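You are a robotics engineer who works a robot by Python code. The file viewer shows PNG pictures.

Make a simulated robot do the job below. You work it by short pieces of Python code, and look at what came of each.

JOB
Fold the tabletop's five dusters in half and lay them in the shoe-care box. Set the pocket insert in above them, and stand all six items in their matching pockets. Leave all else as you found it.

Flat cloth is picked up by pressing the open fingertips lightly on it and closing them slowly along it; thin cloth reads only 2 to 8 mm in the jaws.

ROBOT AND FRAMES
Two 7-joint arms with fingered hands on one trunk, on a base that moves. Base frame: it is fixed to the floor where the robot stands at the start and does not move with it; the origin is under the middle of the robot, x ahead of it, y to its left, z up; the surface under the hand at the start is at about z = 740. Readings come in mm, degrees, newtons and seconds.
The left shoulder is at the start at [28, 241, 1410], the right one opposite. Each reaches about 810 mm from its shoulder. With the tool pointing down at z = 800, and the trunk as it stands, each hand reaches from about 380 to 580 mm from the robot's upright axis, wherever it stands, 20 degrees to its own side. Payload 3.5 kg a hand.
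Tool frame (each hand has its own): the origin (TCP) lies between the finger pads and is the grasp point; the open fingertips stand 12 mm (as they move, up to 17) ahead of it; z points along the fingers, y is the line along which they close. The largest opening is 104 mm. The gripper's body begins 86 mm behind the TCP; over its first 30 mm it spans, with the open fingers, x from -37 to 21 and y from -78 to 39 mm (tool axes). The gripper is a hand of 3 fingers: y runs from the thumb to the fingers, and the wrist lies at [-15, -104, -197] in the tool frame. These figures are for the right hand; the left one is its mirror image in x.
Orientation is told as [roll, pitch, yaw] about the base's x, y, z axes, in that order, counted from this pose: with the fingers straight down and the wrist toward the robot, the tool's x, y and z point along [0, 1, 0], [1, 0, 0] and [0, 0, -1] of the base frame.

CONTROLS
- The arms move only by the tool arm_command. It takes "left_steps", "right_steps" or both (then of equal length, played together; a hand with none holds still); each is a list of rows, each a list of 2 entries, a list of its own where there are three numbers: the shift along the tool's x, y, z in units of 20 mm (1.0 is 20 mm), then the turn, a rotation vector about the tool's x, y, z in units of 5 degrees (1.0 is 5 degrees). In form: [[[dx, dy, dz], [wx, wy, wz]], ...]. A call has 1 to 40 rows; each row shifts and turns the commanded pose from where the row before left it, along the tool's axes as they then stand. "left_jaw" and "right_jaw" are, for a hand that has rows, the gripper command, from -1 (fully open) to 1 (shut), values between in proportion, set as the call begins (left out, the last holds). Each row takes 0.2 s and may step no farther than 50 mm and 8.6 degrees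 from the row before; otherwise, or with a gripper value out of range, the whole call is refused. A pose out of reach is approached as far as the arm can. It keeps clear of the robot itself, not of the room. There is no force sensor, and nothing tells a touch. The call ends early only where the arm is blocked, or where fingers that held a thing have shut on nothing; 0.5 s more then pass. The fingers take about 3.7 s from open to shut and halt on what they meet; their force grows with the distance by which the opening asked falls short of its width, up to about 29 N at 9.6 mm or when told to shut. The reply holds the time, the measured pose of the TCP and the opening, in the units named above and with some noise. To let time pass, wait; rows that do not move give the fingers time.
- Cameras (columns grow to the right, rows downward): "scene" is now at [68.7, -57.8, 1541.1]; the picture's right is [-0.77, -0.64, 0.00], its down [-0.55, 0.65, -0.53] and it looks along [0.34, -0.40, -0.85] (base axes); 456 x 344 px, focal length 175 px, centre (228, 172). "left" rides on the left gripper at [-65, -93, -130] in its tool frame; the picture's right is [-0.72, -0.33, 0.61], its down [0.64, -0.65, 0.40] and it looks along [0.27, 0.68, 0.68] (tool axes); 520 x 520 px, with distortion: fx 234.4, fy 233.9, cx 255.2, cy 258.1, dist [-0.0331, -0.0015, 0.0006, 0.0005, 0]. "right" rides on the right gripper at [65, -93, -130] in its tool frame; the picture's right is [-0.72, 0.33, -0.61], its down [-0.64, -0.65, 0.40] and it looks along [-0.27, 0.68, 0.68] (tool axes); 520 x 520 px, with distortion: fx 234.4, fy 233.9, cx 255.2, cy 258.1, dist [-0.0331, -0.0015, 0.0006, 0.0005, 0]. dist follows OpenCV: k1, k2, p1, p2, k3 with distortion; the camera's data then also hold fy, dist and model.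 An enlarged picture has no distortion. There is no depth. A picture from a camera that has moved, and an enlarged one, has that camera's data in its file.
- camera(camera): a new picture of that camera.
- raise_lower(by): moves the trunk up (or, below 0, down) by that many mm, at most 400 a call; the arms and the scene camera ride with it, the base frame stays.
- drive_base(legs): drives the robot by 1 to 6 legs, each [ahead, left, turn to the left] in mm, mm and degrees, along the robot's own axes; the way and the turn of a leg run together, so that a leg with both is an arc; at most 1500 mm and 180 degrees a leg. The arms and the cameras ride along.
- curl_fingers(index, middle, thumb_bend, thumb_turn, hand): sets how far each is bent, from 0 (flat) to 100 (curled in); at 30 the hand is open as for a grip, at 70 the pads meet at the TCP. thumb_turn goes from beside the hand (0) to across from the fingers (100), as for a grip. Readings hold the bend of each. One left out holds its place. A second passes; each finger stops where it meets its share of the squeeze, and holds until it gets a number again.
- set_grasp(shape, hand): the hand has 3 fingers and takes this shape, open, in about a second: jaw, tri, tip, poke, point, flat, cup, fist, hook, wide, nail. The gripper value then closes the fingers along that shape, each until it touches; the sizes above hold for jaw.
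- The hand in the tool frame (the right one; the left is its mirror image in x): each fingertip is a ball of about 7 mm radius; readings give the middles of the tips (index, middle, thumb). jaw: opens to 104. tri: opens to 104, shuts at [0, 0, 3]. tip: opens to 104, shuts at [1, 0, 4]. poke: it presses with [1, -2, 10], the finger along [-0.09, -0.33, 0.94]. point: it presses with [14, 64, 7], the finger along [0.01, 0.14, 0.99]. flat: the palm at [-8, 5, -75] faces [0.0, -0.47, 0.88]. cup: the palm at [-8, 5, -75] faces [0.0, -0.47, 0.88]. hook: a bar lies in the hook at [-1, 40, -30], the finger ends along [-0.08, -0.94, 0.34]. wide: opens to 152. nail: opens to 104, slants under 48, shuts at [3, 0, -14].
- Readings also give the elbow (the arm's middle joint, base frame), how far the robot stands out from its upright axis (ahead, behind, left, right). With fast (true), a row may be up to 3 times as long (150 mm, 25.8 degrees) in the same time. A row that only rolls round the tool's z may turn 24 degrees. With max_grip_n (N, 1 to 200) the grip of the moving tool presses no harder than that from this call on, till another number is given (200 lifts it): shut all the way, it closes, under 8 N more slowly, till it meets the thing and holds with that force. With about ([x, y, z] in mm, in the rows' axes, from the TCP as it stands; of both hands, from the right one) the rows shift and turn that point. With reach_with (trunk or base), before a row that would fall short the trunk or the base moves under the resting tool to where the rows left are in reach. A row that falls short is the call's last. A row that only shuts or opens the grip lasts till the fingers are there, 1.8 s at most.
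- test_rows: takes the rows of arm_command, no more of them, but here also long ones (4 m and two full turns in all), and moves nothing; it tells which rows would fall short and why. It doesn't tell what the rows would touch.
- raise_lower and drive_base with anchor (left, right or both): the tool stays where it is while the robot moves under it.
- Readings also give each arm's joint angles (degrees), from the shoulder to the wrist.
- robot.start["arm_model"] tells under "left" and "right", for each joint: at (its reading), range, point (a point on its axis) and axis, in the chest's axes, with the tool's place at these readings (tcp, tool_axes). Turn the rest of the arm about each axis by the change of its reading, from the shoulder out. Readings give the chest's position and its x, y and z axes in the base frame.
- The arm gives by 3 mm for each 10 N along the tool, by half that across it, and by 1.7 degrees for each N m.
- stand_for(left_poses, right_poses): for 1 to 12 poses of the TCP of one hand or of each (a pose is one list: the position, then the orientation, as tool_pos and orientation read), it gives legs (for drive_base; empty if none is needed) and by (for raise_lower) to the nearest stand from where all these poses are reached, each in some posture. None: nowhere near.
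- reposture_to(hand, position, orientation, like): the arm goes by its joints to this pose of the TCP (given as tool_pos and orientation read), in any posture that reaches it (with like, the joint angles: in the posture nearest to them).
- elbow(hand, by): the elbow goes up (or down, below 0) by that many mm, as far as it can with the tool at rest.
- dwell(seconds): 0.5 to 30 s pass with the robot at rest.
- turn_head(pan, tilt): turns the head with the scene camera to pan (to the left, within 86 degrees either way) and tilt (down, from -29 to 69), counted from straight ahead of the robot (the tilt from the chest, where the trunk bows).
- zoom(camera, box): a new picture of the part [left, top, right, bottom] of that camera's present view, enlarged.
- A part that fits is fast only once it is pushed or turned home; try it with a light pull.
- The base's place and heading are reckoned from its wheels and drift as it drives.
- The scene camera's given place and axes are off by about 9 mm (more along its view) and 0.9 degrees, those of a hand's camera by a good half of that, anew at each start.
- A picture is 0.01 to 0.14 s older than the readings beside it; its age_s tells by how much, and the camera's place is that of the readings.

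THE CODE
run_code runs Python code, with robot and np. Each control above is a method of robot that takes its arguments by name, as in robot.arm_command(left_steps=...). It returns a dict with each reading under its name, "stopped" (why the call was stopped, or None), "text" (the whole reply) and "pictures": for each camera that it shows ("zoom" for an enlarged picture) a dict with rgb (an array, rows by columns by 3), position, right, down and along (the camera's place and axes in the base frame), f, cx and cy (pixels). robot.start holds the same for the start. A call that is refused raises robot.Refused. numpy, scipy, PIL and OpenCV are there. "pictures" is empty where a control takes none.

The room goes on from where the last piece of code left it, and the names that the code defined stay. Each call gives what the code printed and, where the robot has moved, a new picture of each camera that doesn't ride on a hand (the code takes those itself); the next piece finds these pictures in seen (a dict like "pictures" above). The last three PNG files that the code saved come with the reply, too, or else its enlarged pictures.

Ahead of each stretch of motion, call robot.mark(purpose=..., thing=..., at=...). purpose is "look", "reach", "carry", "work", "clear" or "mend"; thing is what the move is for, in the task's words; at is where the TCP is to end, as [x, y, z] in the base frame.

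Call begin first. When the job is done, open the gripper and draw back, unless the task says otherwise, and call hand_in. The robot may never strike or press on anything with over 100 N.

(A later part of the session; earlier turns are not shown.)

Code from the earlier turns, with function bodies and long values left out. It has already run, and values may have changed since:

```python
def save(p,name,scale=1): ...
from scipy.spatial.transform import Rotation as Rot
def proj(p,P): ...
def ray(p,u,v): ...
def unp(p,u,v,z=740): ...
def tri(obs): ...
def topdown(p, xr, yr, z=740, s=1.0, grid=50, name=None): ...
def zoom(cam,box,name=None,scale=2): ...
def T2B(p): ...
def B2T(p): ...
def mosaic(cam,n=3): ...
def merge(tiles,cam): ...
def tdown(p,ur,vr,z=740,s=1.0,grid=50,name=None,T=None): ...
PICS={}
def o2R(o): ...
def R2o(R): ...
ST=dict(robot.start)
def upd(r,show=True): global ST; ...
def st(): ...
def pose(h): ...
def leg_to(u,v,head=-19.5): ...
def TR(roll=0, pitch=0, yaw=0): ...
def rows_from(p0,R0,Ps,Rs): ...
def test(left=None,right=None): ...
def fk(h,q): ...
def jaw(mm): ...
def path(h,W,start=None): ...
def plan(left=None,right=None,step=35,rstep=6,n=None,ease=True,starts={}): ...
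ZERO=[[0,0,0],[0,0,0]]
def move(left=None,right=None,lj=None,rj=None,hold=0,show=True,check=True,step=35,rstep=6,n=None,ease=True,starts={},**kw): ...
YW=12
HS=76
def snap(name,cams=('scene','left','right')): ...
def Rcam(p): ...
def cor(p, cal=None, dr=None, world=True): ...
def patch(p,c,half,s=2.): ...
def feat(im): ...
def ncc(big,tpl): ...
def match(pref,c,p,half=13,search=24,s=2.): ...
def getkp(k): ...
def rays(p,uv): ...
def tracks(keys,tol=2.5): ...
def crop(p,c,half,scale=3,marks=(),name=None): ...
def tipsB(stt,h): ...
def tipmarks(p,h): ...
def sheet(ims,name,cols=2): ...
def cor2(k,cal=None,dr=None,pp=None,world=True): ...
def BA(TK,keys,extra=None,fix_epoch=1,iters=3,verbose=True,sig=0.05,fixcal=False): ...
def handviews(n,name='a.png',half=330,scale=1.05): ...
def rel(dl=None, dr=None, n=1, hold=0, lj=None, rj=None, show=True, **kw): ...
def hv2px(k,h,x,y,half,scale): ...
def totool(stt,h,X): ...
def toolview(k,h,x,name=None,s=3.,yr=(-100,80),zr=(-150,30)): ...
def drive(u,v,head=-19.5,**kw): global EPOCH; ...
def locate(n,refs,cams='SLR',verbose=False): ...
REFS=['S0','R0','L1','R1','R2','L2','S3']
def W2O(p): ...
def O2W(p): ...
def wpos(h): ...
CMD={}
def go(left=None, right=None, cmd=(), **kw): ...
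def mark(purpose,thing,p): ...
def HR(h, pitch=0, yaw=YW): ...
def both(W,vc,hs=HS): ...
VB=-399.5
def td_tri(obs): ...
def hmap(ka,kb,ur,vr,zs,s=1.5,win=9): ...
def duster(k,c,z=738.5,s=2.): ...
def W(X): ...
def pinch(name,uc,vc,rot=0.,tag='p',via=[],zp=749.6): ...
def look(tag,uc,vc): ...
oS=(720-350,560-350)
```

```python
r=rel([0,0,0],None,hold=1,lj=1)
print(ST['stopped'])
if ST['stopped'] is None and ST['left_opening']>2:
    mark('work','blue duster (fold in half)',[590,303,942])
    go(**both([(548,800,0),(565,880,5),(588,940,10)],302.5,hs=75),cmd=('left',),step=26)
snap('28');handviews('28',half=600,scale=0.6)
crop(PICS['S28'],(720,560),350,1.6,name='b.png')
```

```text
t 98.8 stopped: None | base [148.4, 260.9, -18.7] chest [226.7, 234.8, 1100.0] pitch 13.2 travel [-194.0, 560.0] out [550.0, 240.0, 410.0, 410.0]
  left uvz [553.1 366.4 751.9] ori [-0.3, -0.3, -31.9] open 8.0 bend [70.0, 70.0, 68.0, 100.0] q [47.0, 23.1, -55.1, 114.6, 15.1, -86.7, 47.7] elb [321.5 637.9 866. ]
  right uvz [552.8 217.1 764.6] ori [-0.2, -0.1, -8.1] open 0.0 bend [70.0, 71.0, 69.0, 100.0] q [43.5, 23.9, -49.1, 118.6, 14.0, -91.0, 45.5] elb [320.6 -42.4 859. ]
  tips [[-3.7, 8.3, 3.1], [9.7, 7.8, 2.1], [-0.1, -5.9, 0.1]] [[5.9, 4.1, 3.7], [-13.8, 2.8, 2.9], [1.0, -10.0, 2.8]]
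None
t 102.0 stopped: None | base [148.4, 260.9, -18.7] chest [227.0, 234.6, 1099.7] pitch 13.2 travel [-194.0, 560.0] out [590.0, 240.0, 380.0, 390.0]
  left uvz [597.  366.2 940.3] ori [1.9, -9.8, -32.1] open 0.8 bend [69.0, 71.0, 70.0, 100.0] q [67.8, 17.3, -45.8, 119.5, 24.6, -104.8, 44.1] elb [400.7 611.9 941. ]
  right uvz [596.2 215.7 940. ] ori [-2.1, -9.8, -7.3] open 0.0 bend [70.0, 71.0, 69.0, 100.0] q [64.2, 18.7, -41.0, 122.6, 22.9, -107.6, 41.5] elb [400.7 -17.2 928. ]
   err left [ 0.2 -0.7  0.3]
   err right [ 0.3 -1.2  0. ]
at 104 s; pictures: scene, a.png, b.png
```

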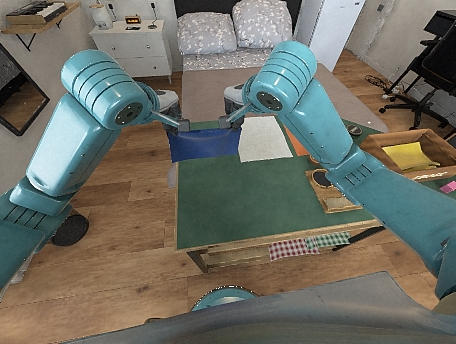

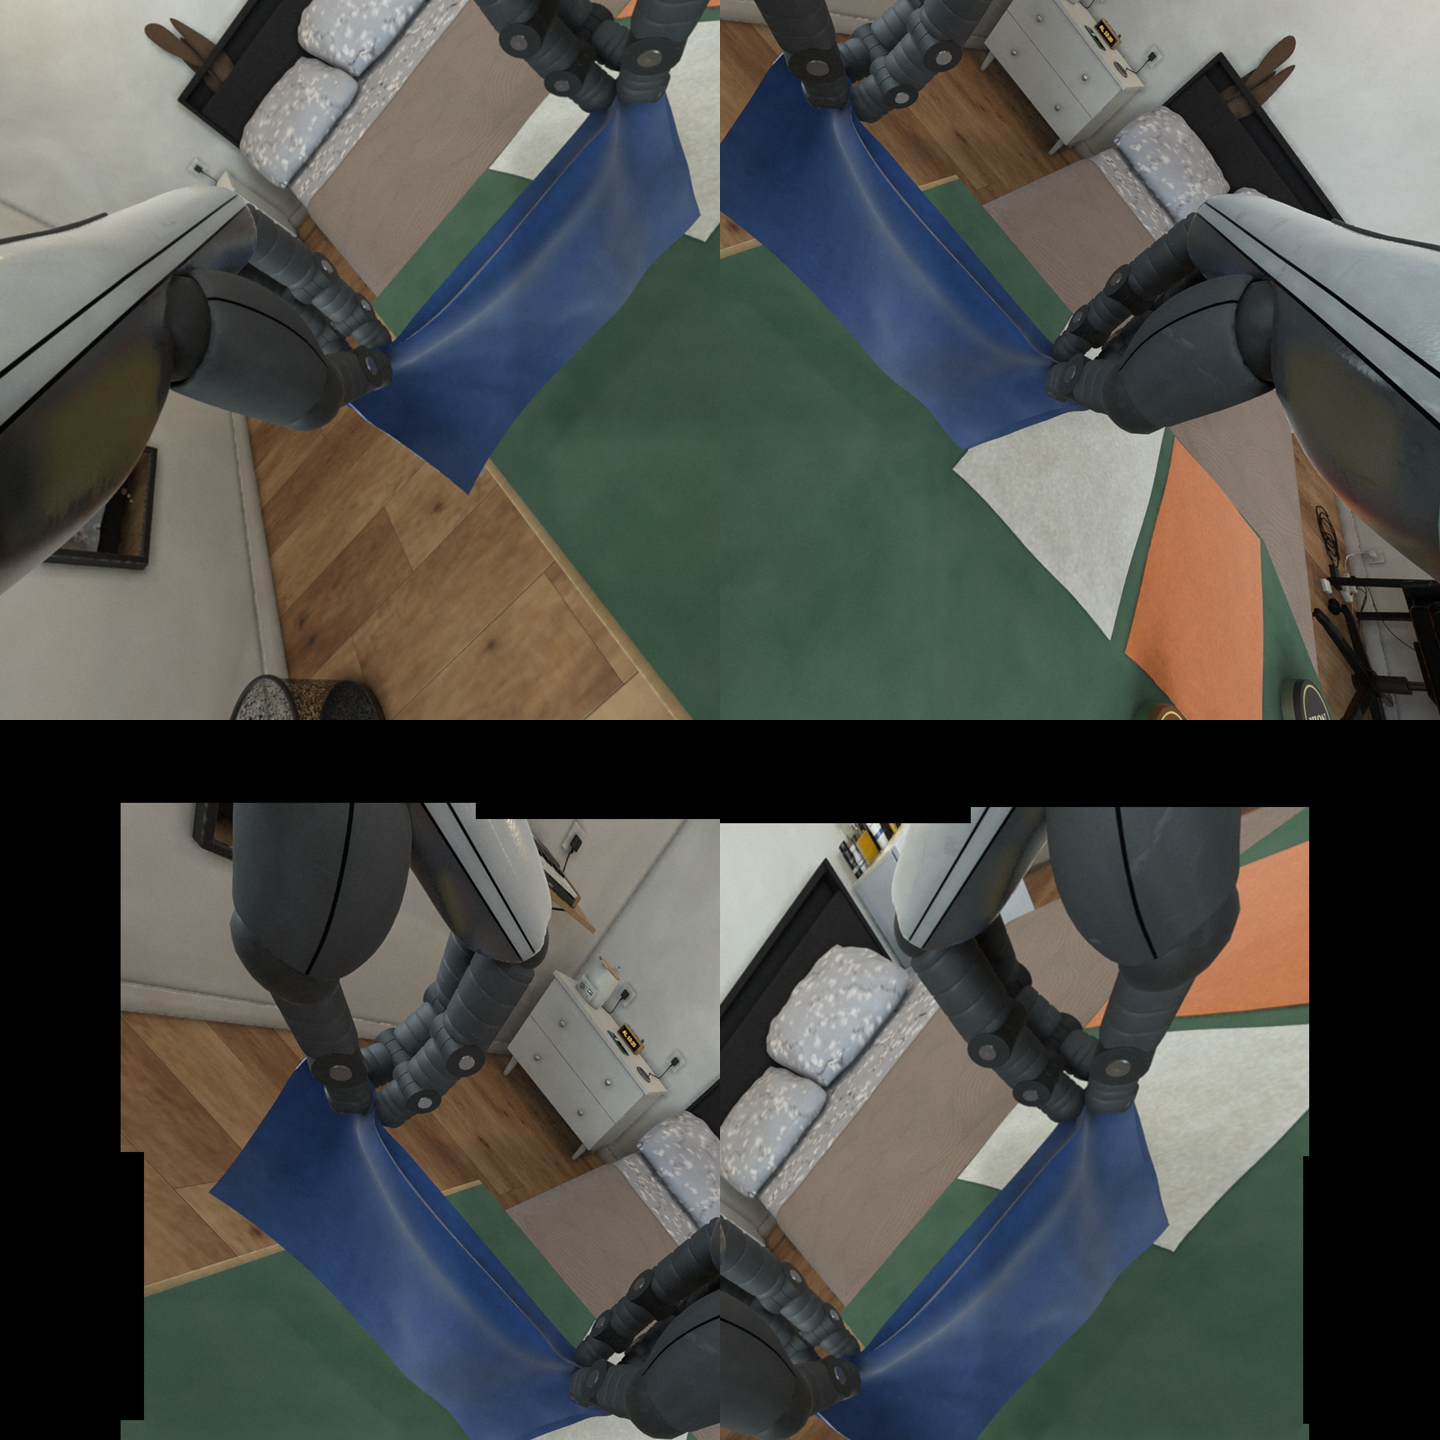

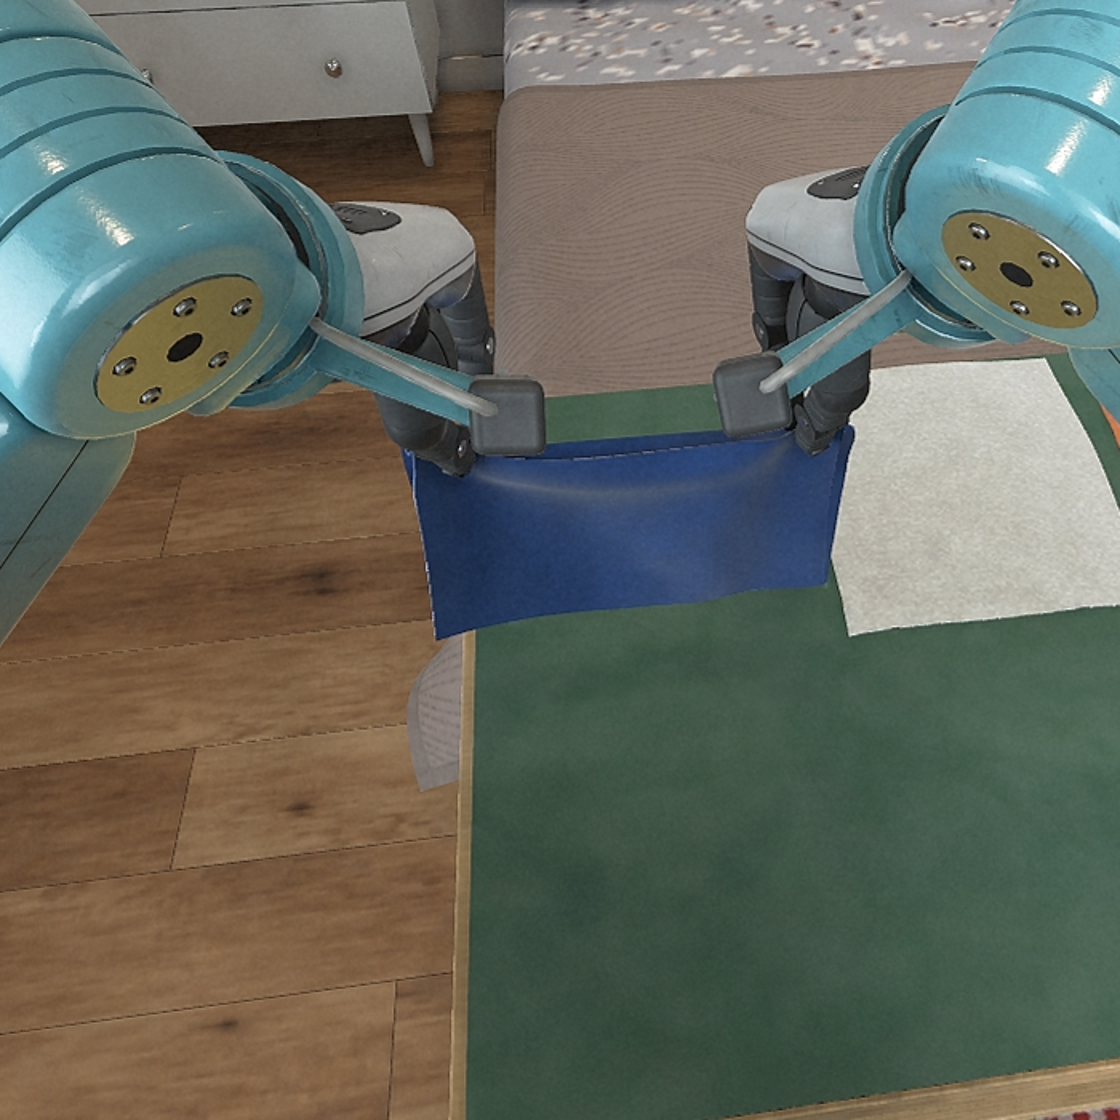

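```python
for n,h,a,b,c in(('near left','left',(469,493),(209,472),(437,638)),('near right','right',(448,504),(248,450),(827,584))):
    X,r=tri([hv2px('L28',h,*a,600,.6),hv2px('R28',h,*b,600,.6),(cor2('S28'),oS[0]+c[0]/1.6,oS[1]+c[1]/1.6)]);print(n,W(X),r)
print(wpos('left'),wpos('right'))
mark('carry','blue duster',[425,VB,940])
drive(-114,-392,-19.7)
snap('29');locate('29',REFS+['S7','S17'],verbose=True)
print(wpos('left'),wpos('right'))
sheet([tdown(cor2(k),(380,660),(-560,-240),z=810,s=2,grid=20) for k in('S29','L29','R29')],'a.png',2)
crop(PICS['S29'],(760,600),350,1.6,name='b.png')
```

```text
near left [570.2 407.5 835.7] [0.7 0.4 0.4]
near right [594.  209.1 817.8] [0.7 1.3 0.9]
[588.2 376.8 940.3] [588.3 226.3 940. ]
t 108.3 stopped: None | base [-226.2, -332.8, -19.1] chest [-147.9, -358.4, 1099.7] pitch 13.2 travel [-194.0, 560.0] out [590.0, 240.0, 380.0, 390.0]
  left uvz [ 442.6 -325.1  940.2] ori [1.8, -9.8, -33.0] open 0.8 bend [69.0, 71.0, 70.0, 100.0] q [67.8, 17.3, -45.8, 119.5, 24.6, -104.9, 44.1] elb [250. -77. 941.]
  right uvz [ 439.7 -476.   939.6] ori [-2.1, -9.7, -8.2] open 0.0 bend [70.0, 71.0, 69.0, 100.0] q [64.1, 18.8, -40.9, 122.6, 22.9, -107.5, 41.4] elb [ 240.6 -706.1  928. ]
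base uv [-102.1 -389.2    0. ]
drift [-7.99, 5.62, 0.37] Counter({'S29': 709, 'R29': 534, 'L29': 311}) med deg 0.008 [[-0.15, -0.37, 0.16, -0.0, -0.02, 0.01], [0.46, 0.24, -0.33, 0.03, 0.0, -0.01], [-0.31, 0.13, 0.2, 0.03, -0.01, -0.03]]
[ 434.2 -316.   940.2] [ 432.3 -466.9  939.6]
at 110 s; pictures: scene, a.png, b.png
```

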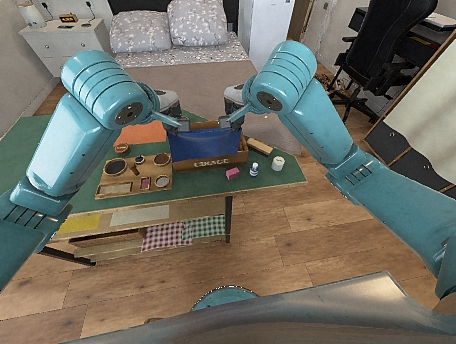

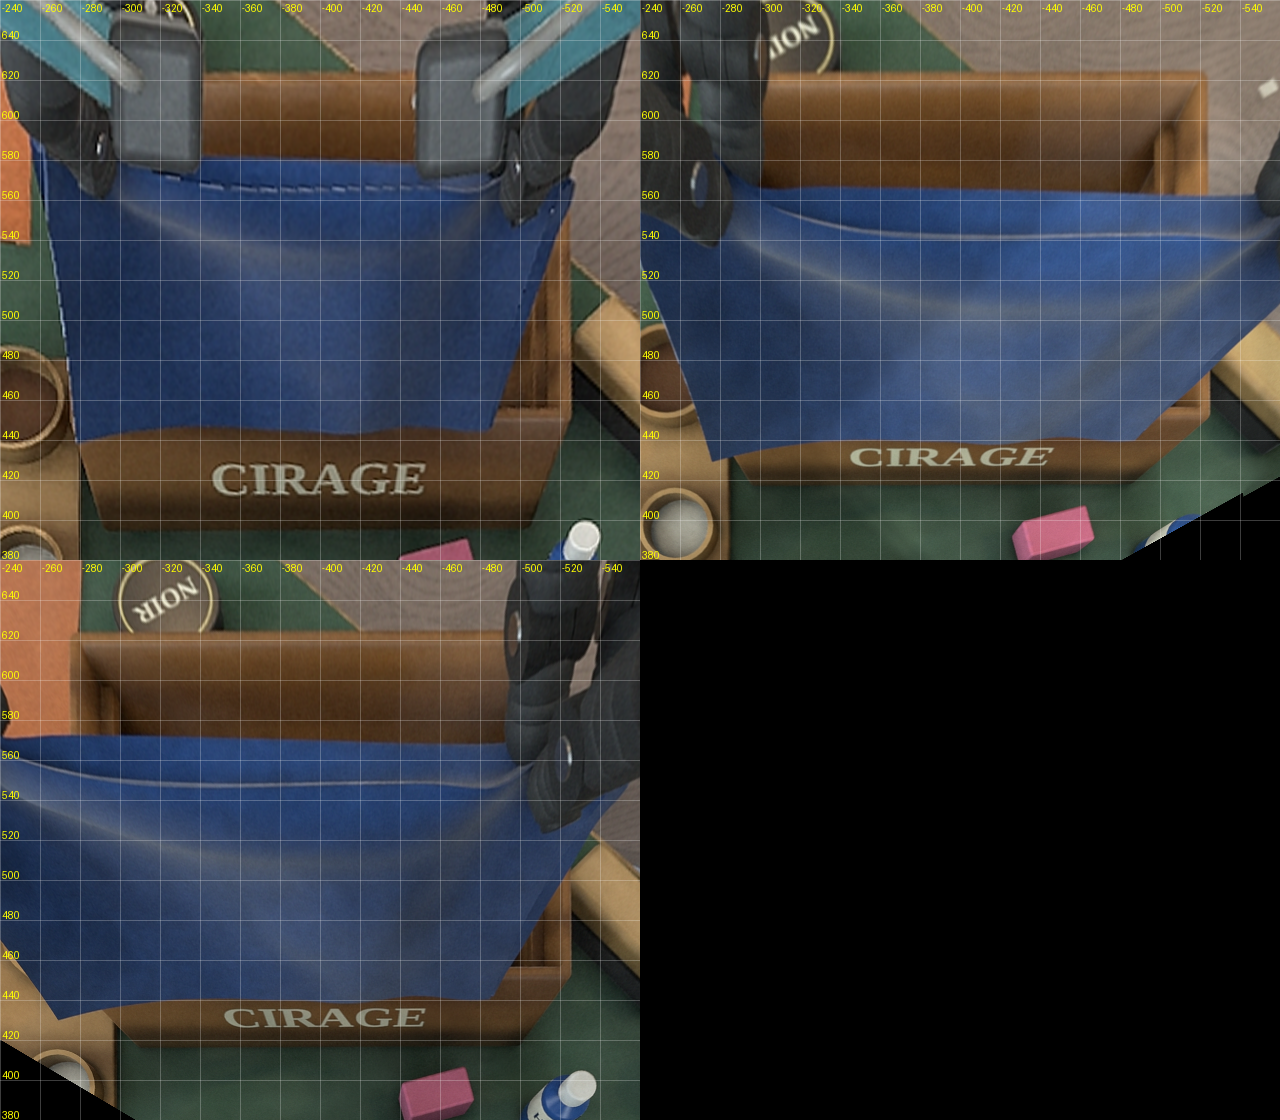

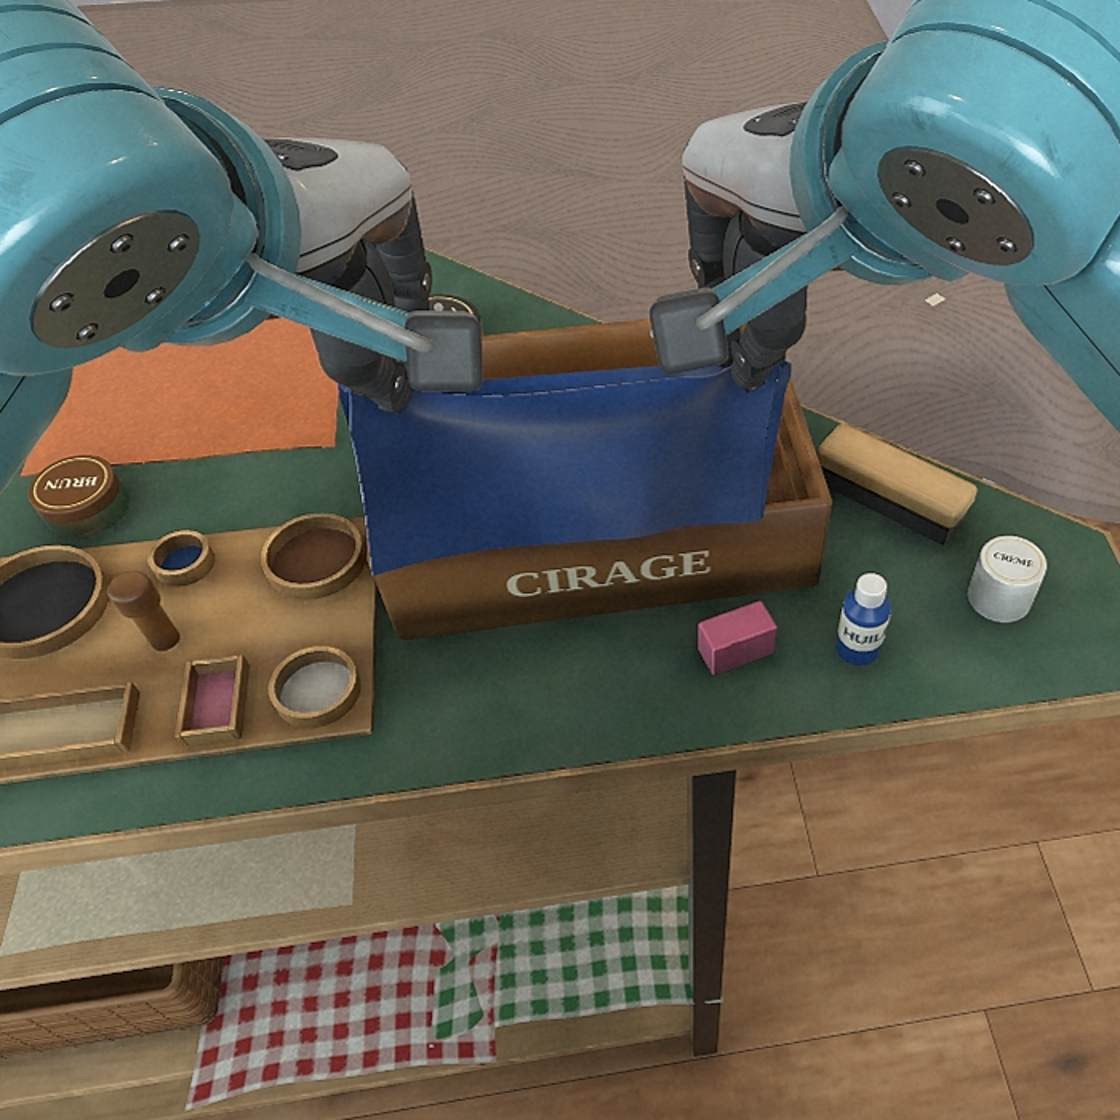

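```python
mark('carry','blue duster',[564,VB,788])
go(**both([(421,898,10),(475,872,12),(530,830,15),(553,804,15),(564,788,15)],VB-5,hs=75.5),step=22)
snap('30',('left','right'));handviews('30',half=600,scale=0.6)
```

```text
t 112.9 stopped: None | base [-226.4, -333.2, -19.1] chest [-148.3, -359.2, 1099.7] pitch 13.2 travel [-194.0, 560.0] out [720.0, 240.0, 360.0, 390.0]
  left uvz [ 572.3 -340.   788.2] ori [3.2, -14.8, -32.2] open 0.8 bend [69.0, 71.0, 70.0, 100.0] q [61.7, 12.8, -54.2, 82.0, 10.3, -64.0, 41.4] elb [ 233.7 -102.9  910. ]
  right uvz [ 571.1 -490.6  788.2] ori [-3.3, -14.5, -7.3] open 0.0 bend [70.0, 71.0, 69.0, 100.0] q [56.0, 17.9, -45.2, 87.5, 12.1, -64.2, 33.5] elb [ 214.2 -700.7  894. ]
   err left [-0.  -1.   0.2]
   err right [-0.2 -0.7  0.2]
at 113 s; pictures: scene, a.png
```

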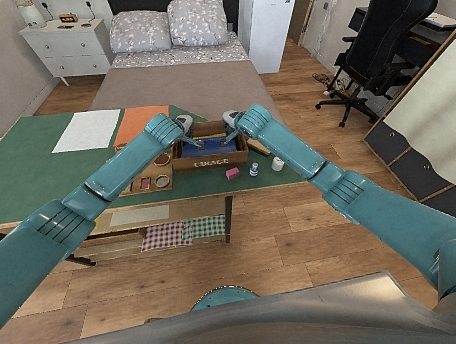

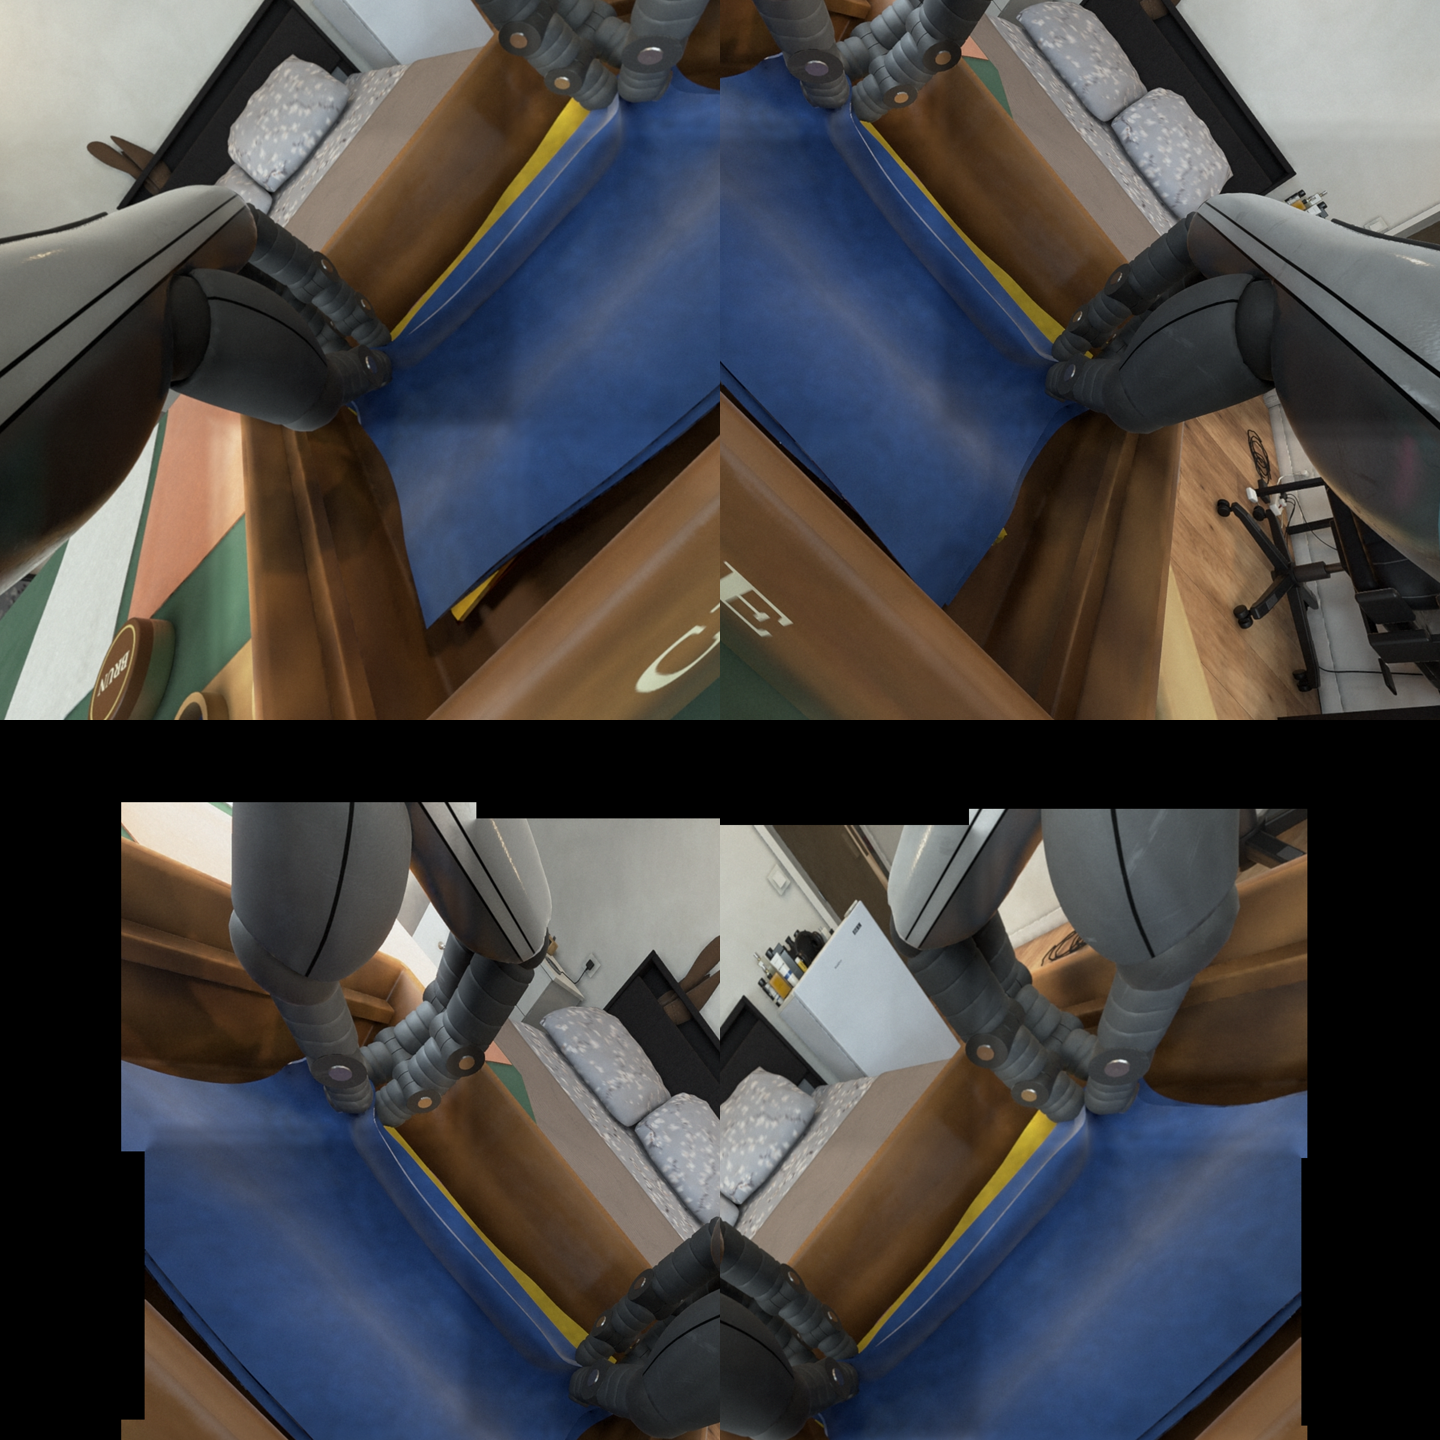

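```python
mark('clear','blue duster',[520,VB,870])
r=rel([0,0,0],[0,0,0],hold=1,lj=jaw(25),rj=jaw(25))
snap('31',('left','right'));handviews('31',half=600,scale=0.5,name='b.png')
go(**both([(558,808,15),(545,850,8),(520,872,0)],VB-3),step=30)
snap('32');locate('32',REFS+['S7','S17'])
sheet([tdown(cor2(k),(420,660),(-550,-250),z=z,s=2.2,grid=20) for k,z in(('L32',765),('R32',765),('S32',765),('S32',810))],'a.png',2)
```

```text
t 114.9 stopped: None | base [-226.4, -333.2, -19.1] chest [-148.2, -359.1, 1099.7] pitch 13.2 travel [-194.0, 560.0] out [730.0, 240.0, 360.0, 390.0]
  left uvz [ 572.3 -339.6  788.4] ori [3.2, -14.8, -32.2] open 26.8 bend [61.0, 60.0, 59.0, 100.0] q [61.7, 12.8, -54.2, 82.1, 10.3, -64.0, 41.4] elb [ 233.7 -102.9  909. ]
  right uvz [ 571.3 -489.4  788.3] ori [-3.3, -14.5, -7.3] open 26.4 bend [60.0, 60.0, 60.0, 100.0] q [56.1, 17.6, -45.2, 87.3, 11.9, -64.3, 33.6] elb [ 214.8 -699.4  894. ]
  tips [[-5.5, 19.1, 4.1], [11.3, 20.6, 3.8], [0.7, -20.6, 3.1]] [[5.4, 20.3, 4.4], [-11.2, 20.2, 3.5], [0.5, -19.7, 3.3]]
t 116.6 stopped: None | base [-226.4, -333.2, -19.1] chest [-148.3, -359.1, 1100.1] pitch 13.2 travel [-194.0, 560.0] out [690.0, 240.0, 350.0, 380.0]
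  left uvz [ 528.  -336.2  872.2] ori [0.0, 0.1, -31.9] open 26.8 bend [61.0, 60.0, 59.0, 100.0] q [71.7, 12.0, -48.4, 88.0, 29.5, -88.9, 36.6] elb [ 264.1 -104.8  955. ]
  right uvz [ 527.3 -488.5  871.9] ori [0.3, -0.3, -7.9] open 26.0 bend [60.0, 60.0, 60.0, 100.0] q [66.4, 16.8, -40.7, 93.3, 28.9, -90.5, 31.2] elb [ 248.9 -696.9  937. ]
   err left [-0.3 -0.1  0.2]
   err right [-0.1 -0.3 -0.1]
drift [-8.01, 5.39, 0.37] Counter({'S32': 713, 'R32': 618, 'L32': 417}) med deg 0.008
at 117 s; pictures: scene, b.png, a.png
```

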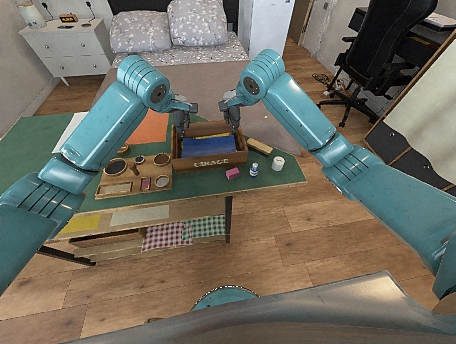

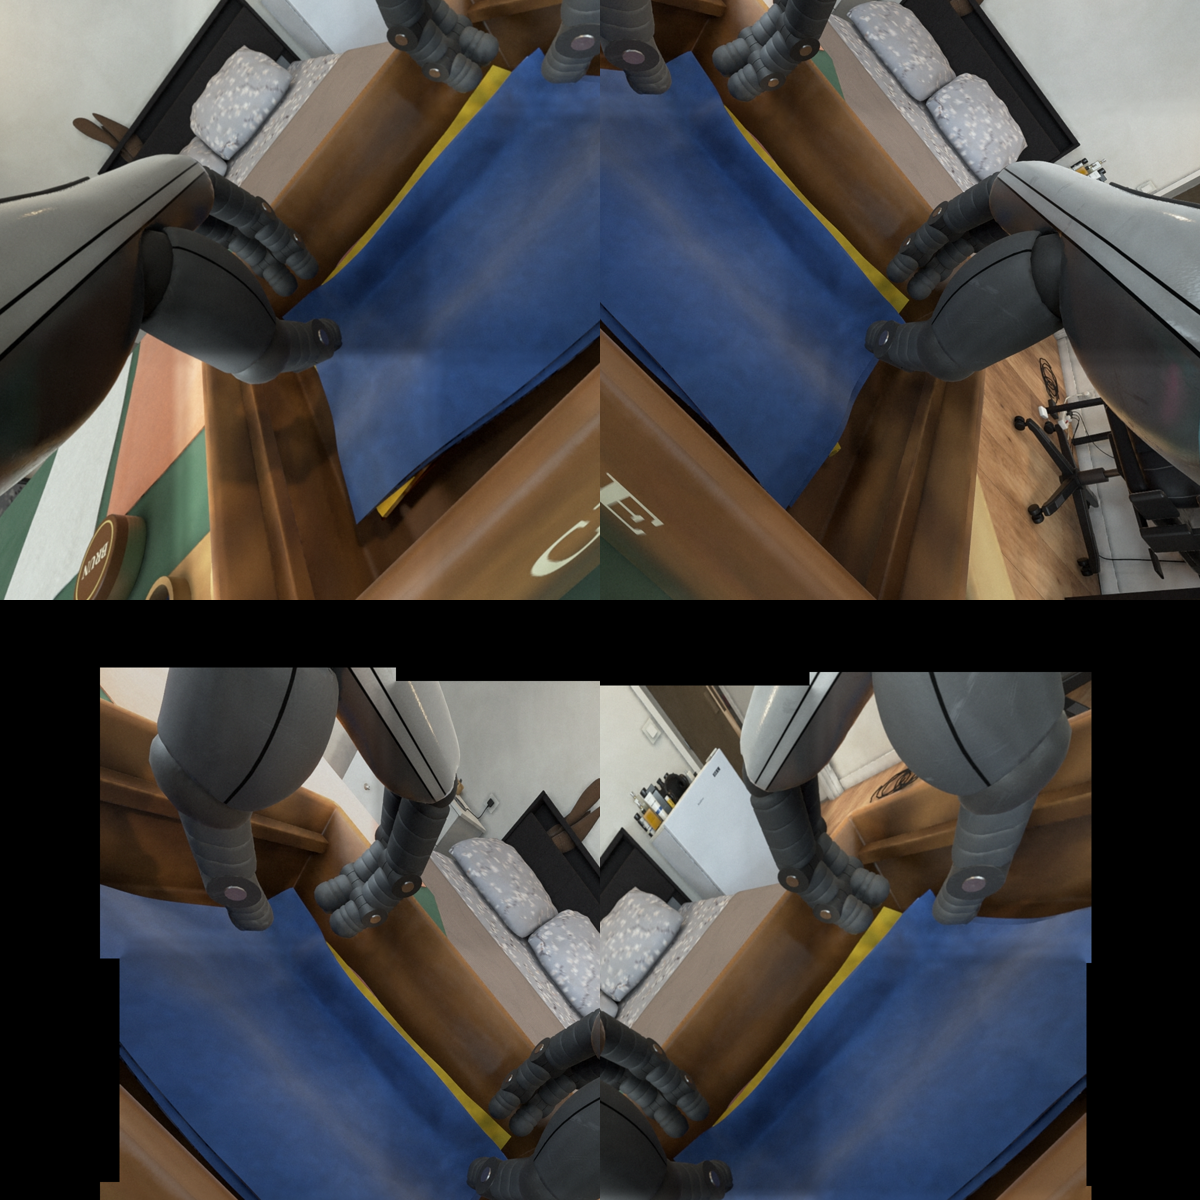

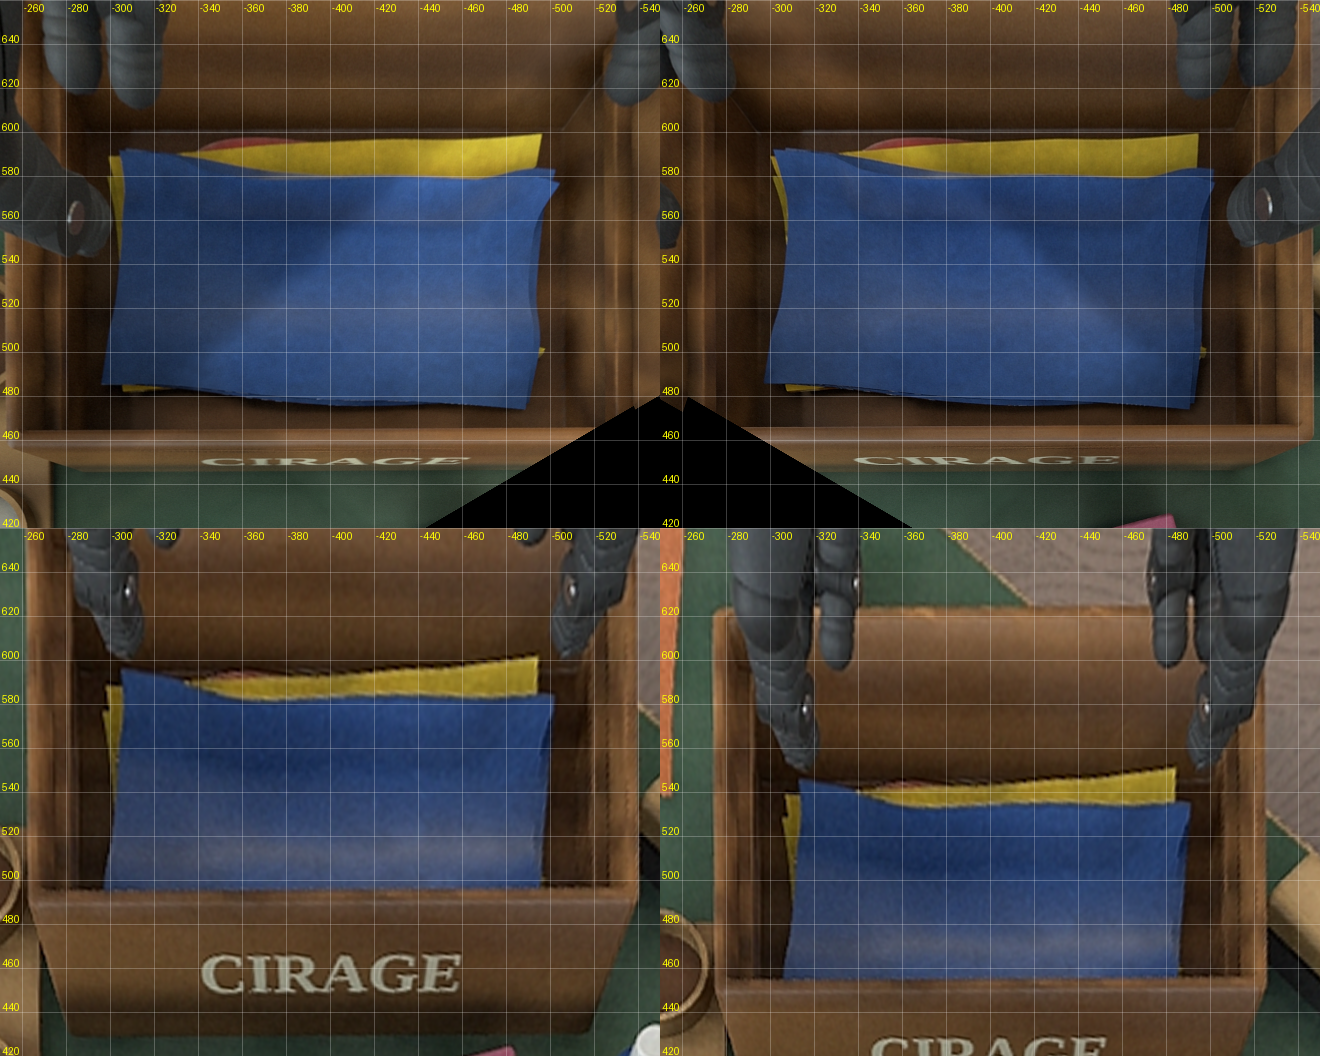

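```python
mark('reach','white duster',[748,83,752])
drive(64,76,-19.6)
snap('33');locate('33',REFS+['S11','S21'],verbose=True)
print(wpos('left'),wpos('right'))
sheet([tdown(cor2(k),(600,890),(-40,210),z=738.5,s=2,grid=20) for k in('S33','L33','R33')],'b.png',3)
```

```text
t 119.7 stopped: None | base [83.3, 52.7, -19.1] chest [161.2, 26.8, 1100.1] pitch 13.2 travel [-194.0, 560.0] out [690.0, 240.0, 350.0, 380.0]
  left uvz [690.9 133.8 872.1] ori [0.1, 0.1, -31.5] open 26.8 bend [61.0, 60.0, 59.0, 100.0] q [71.7, 12.0, -48.4, 87.9, 29.4, -88.9, 36.6] elb [425.3 362.8 955. ]
  right uvz [690.9 -18.2 871.9] ori [0.2, -0.3, -7.6] open 26.0 bend [60.0, 60.0, 60.0, 100.0] q [66.5, 16.7, -40.8, 93.2, 28.8, -90.6, 31.2] elb [ 413.8 -227.9  937. ]
base uv [60.9 77.5  0. ]
drift [-9.1, 7.73, 0.39] Counter({'S33': 775, 'L33': 579, 'R33': 548}) med deg 0.007 [[-0.12, -0.14, -0.07, -0.02, -0.02, -0.01], [0.25, 0.02, 0.16, 0.02, 0.01, 0.0], [-0.13, 0.12, -0.06, 0.02, -0.01, -0.01]]
[681.4 145.9 872.1] [682.5  -6.1 871.9]
at 120 s; pictures: scene, b.png
```

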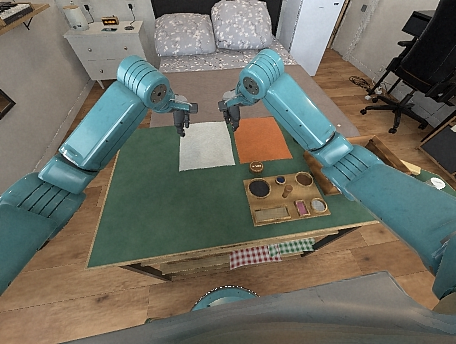

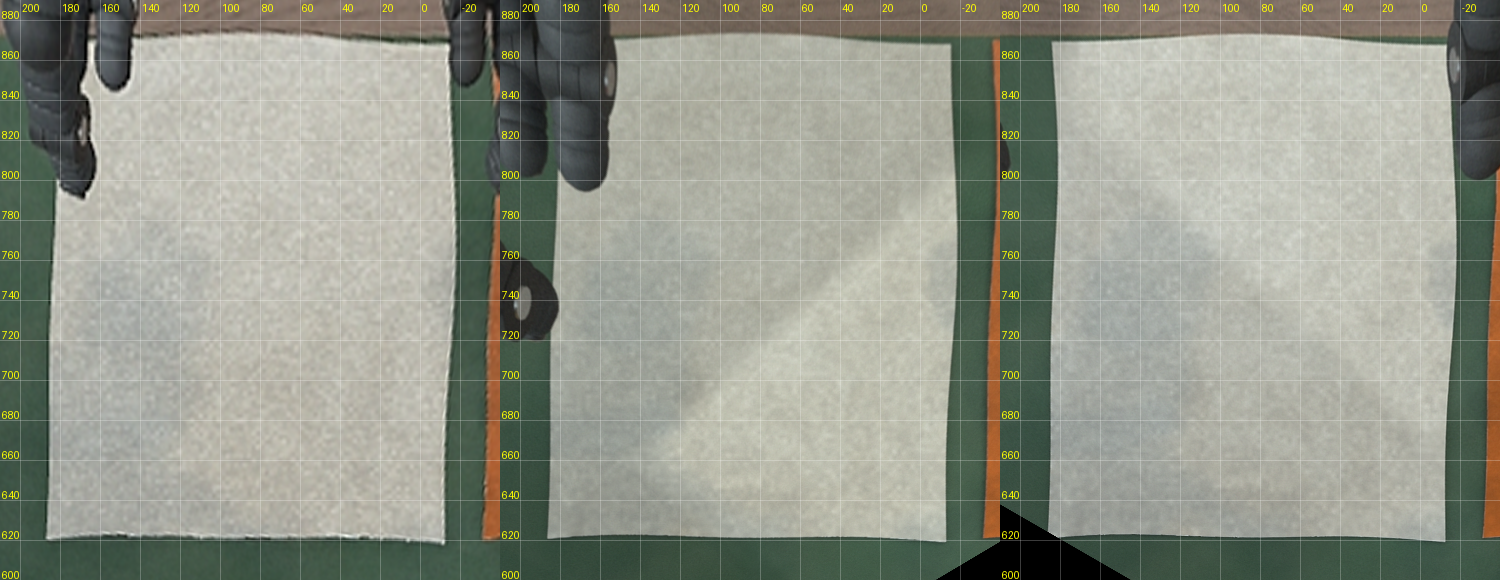

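```python
def pinch(name,uc,vc,rot=0.,tag='p',via=[],zp=749.1,pit=2.):
    a=np.radians(rot);d=np.array([-np.sin(a),np.cos(a),0])*HS;c=np.array([uc,vc,0])
    Rx=Rot.from_euler('x',-pit,degrees=True).as_matrix()
    Rl,Rr=TR(0,0,-YW+rot),TR(0,0,YW+rot)
    if (Rl@Rx)[2,1]>0: Rx=Rx.T
    Rl,Rr=Rl@Rx,Rr@Rx   # finger side lower
    mark('reach',name,[uc,vc,752])
    go(left=[(np.array(v)+[0,HS,0],Rl) for v in via]+[(c+d+[0,0,z],Rl) for z in(780,759,zp)],right=[(np.array(v)-[0,HS,0],Rr) for v in via]+[(c-d+[0,0,z],Rr) for z in(780,759,zp)],lj=jaw(51),rj=jaw(51),step=24)
    print(ST['left_fingertips'],ST['right_fingertips'])
    ok=all(1.2<ST[h+'_tool_pos'][2]-zp<5.5 for h in('left','right')) and all(46<ST[h+'_opening']<55 for h in('left','right'))
    if not ok: print('contact not as expected');return False
    mark('work',name+' (pinch the middle line)',[uc,vc,751])
    rel([0,0,0],[0,0,0],hold=0,lj=jaw(34),rj=jaw(34))
    look(tag,uc,vc);return True
pinch('white duster',748,83.1,-0.4,'34')
```

```text
t 122.0 stopped: None | base [83.5, 53.0, -19.1] chest [160.3, 27.4, 1100.5] pitch 13.1 travel [-194.0, 560.0] out [770.0, 240.0, 320.0, 330.0]
  left uvz [759.2 146.6 753. ] ori [-0.1, 1.3, -32.1] open 49.6 bend [51.0, 51.0, 52.0, 100.0] q [70.1, 4.6, -49.4, 54.0, 28.1, -62.5, 24.3] elb [424.1 324.2 947. ]
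  right uvz [757.   -4.9 752.8] ori [-0.2, 1.5, -8.4] open 49.2 bend [51.0, 51.0, 52.0, 100.0] q [66.7, 6.7, -43.9, 58.8, 24.2, -65.8, 23.6] elb [ 419.1 -174.1  933. ]
   err left [1.1 0.1 3.9]
   err right [1.  0.5 3.7]
[[-5.6, 32.6, 4.5], [10.7, 31.9, 2.8], [-0.6, -33.0, 2.4]] [[5.9, 31.5, 3.6], [-10.6, 32.0, 2.7], [0.3, -33.4, 3.8]]
t 123.7 stopped: None | base [83.5, 53.0, -19.1] chest [160.6, 27.2, 1100.2] pitch 13.1 travel [-194.0, 560.0] out [760.0, 240.0, 320.0, 330.0]
  left uvz [759.7 145.8 753.4] ori [-0.2, 1.2, -32.2] open 32.8 bend [55.0, 57.0, 58.0, 100.0] q [70.1, 4.6, -49.3, 54.2, 28.1, -62.4, 24.4] elb [424.1 324.2 946. ]
  right uvz [757.9  -4.3 753.2] ori [0.0, 1.2, -8.4] open 33.6 bend [54.0, 57.0, 58.0, 100.0] q [66.6, 6.7, -43.9, 59.1, 24.1, -65.6, 23.7] elb [ 419.5 -175.   933. ]
  tips [[-5.7, 26.2, 3.4], [11.2, 22.5, 3.4], [-0.1, -23.9, 3.3]] [[5.8, 27.0, 3.9], [-11.1, 23.3, 4.1], [-0.2, -24.4, 3.0]]
at 124 s; pictures: scene, a.png, b.png
```

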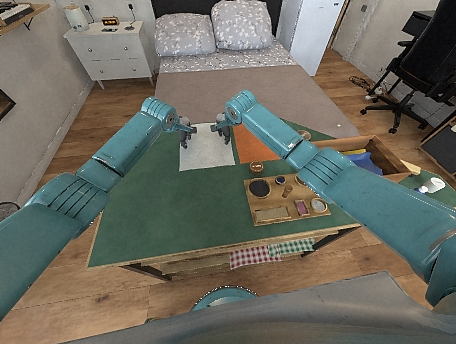

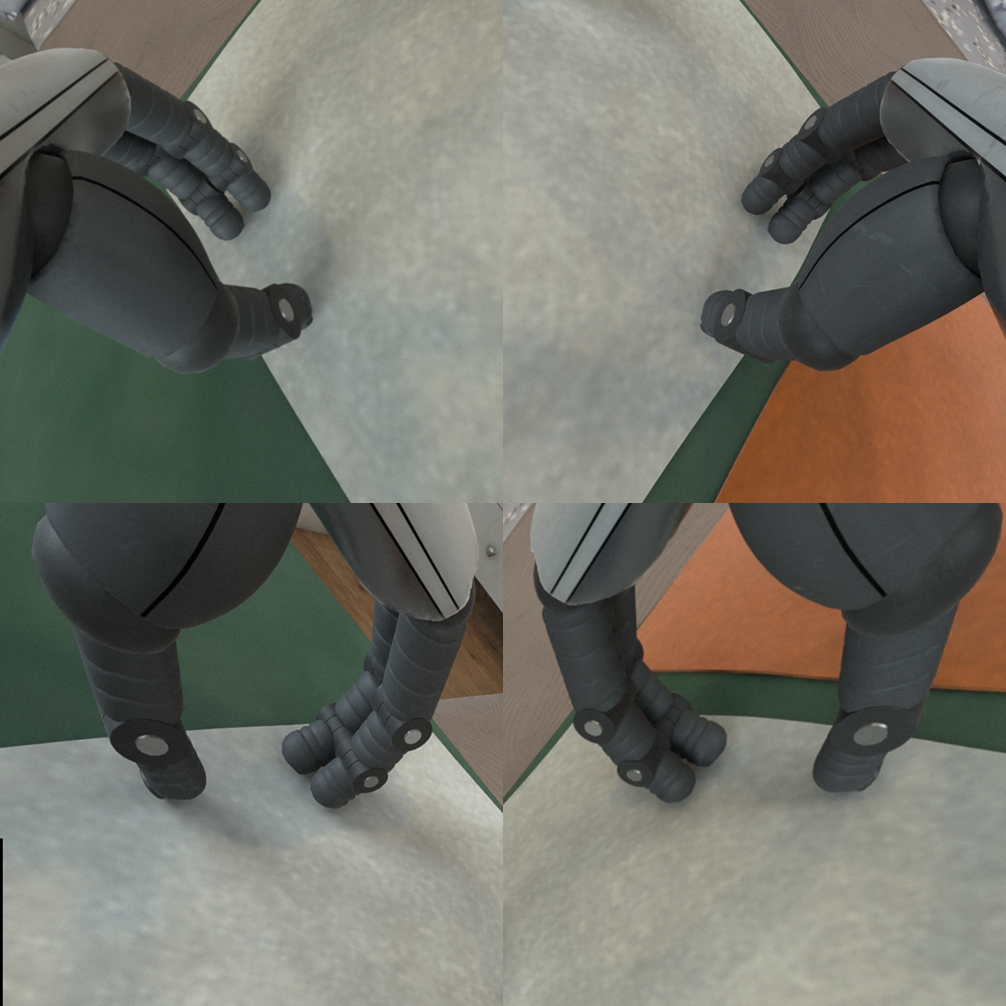

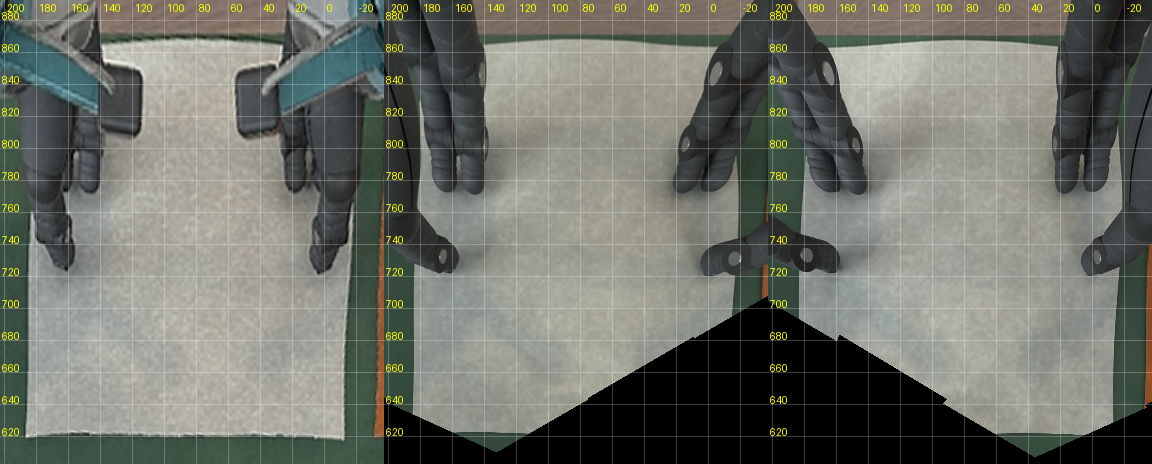

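```python
def tilt_rows(h,deg):
    R=CMD[h][1];Rx=Rot.from_euler('x',deg,degrees=True).as_matrix()
    if (R@Rx)[2,1]<R[2,1]: Rx=Rx.T   # raise the finger side
    CMD[h]=(CMD[h][0],R@Rx)
    return [[[0,0,0],(Rot.from_matrix(Rx).as_rotvec(degrees=True)/5).tolist()]]
upd(robot.arm_command(left_steps=tilt_rows('left',2.0)+[ZERO],right_steps=tilt_rows('right',2.0)+[ZERO]))
r=rel([0,0,0],[0,0,0],hold=0,lj=jaw(22),rj=jaw(22))
look('35',748,83)
```

```text
t 124.6 stopped: None | base [83.5, 53.0, -19.2] chest [160.7, 27.2, 1100.2] pitch 13.1 travel [-194.0, 560.0] out [760.0, 240.0, 330.0, 340.0]
  left uvz [758.7 146.6 752.5] ori [-0.1, -0.3, -32.6] open 33.6 bend [59.0, 56.0, 57.0, 100.0] q [68.8, 5.8, -49.5, 56.9, 27.1, -61.7, 25.1] elb [420.8 330.4 940. ]
  right uvz [756.6  -4.2 752.5] ori [0.2, -0.2, -8.3] open 32.8 bend [58.0, 57.0, 57.0, 100.0] q [65.3, 7.6, -43.8, 61.4, 23.3, -64.8, 24.6] elb [ 415.8 -179.5  927. ]
t 126.4 stopped: stopped in row 1 (left hand): the held thing left the tool; the commanded pose is now the measured one | base [83.5, 53.0, -19.1] chest [160.6, 27.3, 1100.2] pitch 13.1 travel [-194.0, 560.0] out [760.0, 240.0, 330.0, 340.0]
  left uvz [757.8 145.8 753.2] ori [-0.2, 0.0, -32.6] open 22.0 bend [58.0, 60.0, 61.0, 100.0] q [68.9, 5.7, -49.5, 56.9, 27.3, -62.0, 25.0] elb [420.8 330.4 941. ]
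  right uvz [756.3  -4.4 751.4] ori [0.2, -0.1, -8.4] open 12.8 bend [70.0, 67.0, 65.0, 100.0] q [65.3, 7.6, -43.9, 61.3, 23.3, -64.8, 24.6] elb [ 415.8 -179.5  927. ]
  tips [[-5.8, 21.4, 5.4], [10.7, 18.7, 4.3], [0.0, -21.5, 2.6]] [[5.2, 8.8, 3.6], [-11.0, 12.4, 2.8], [-0.7, -9.1, 1.1]]
at 126 s; pictures: scene, a.png, b.png
```

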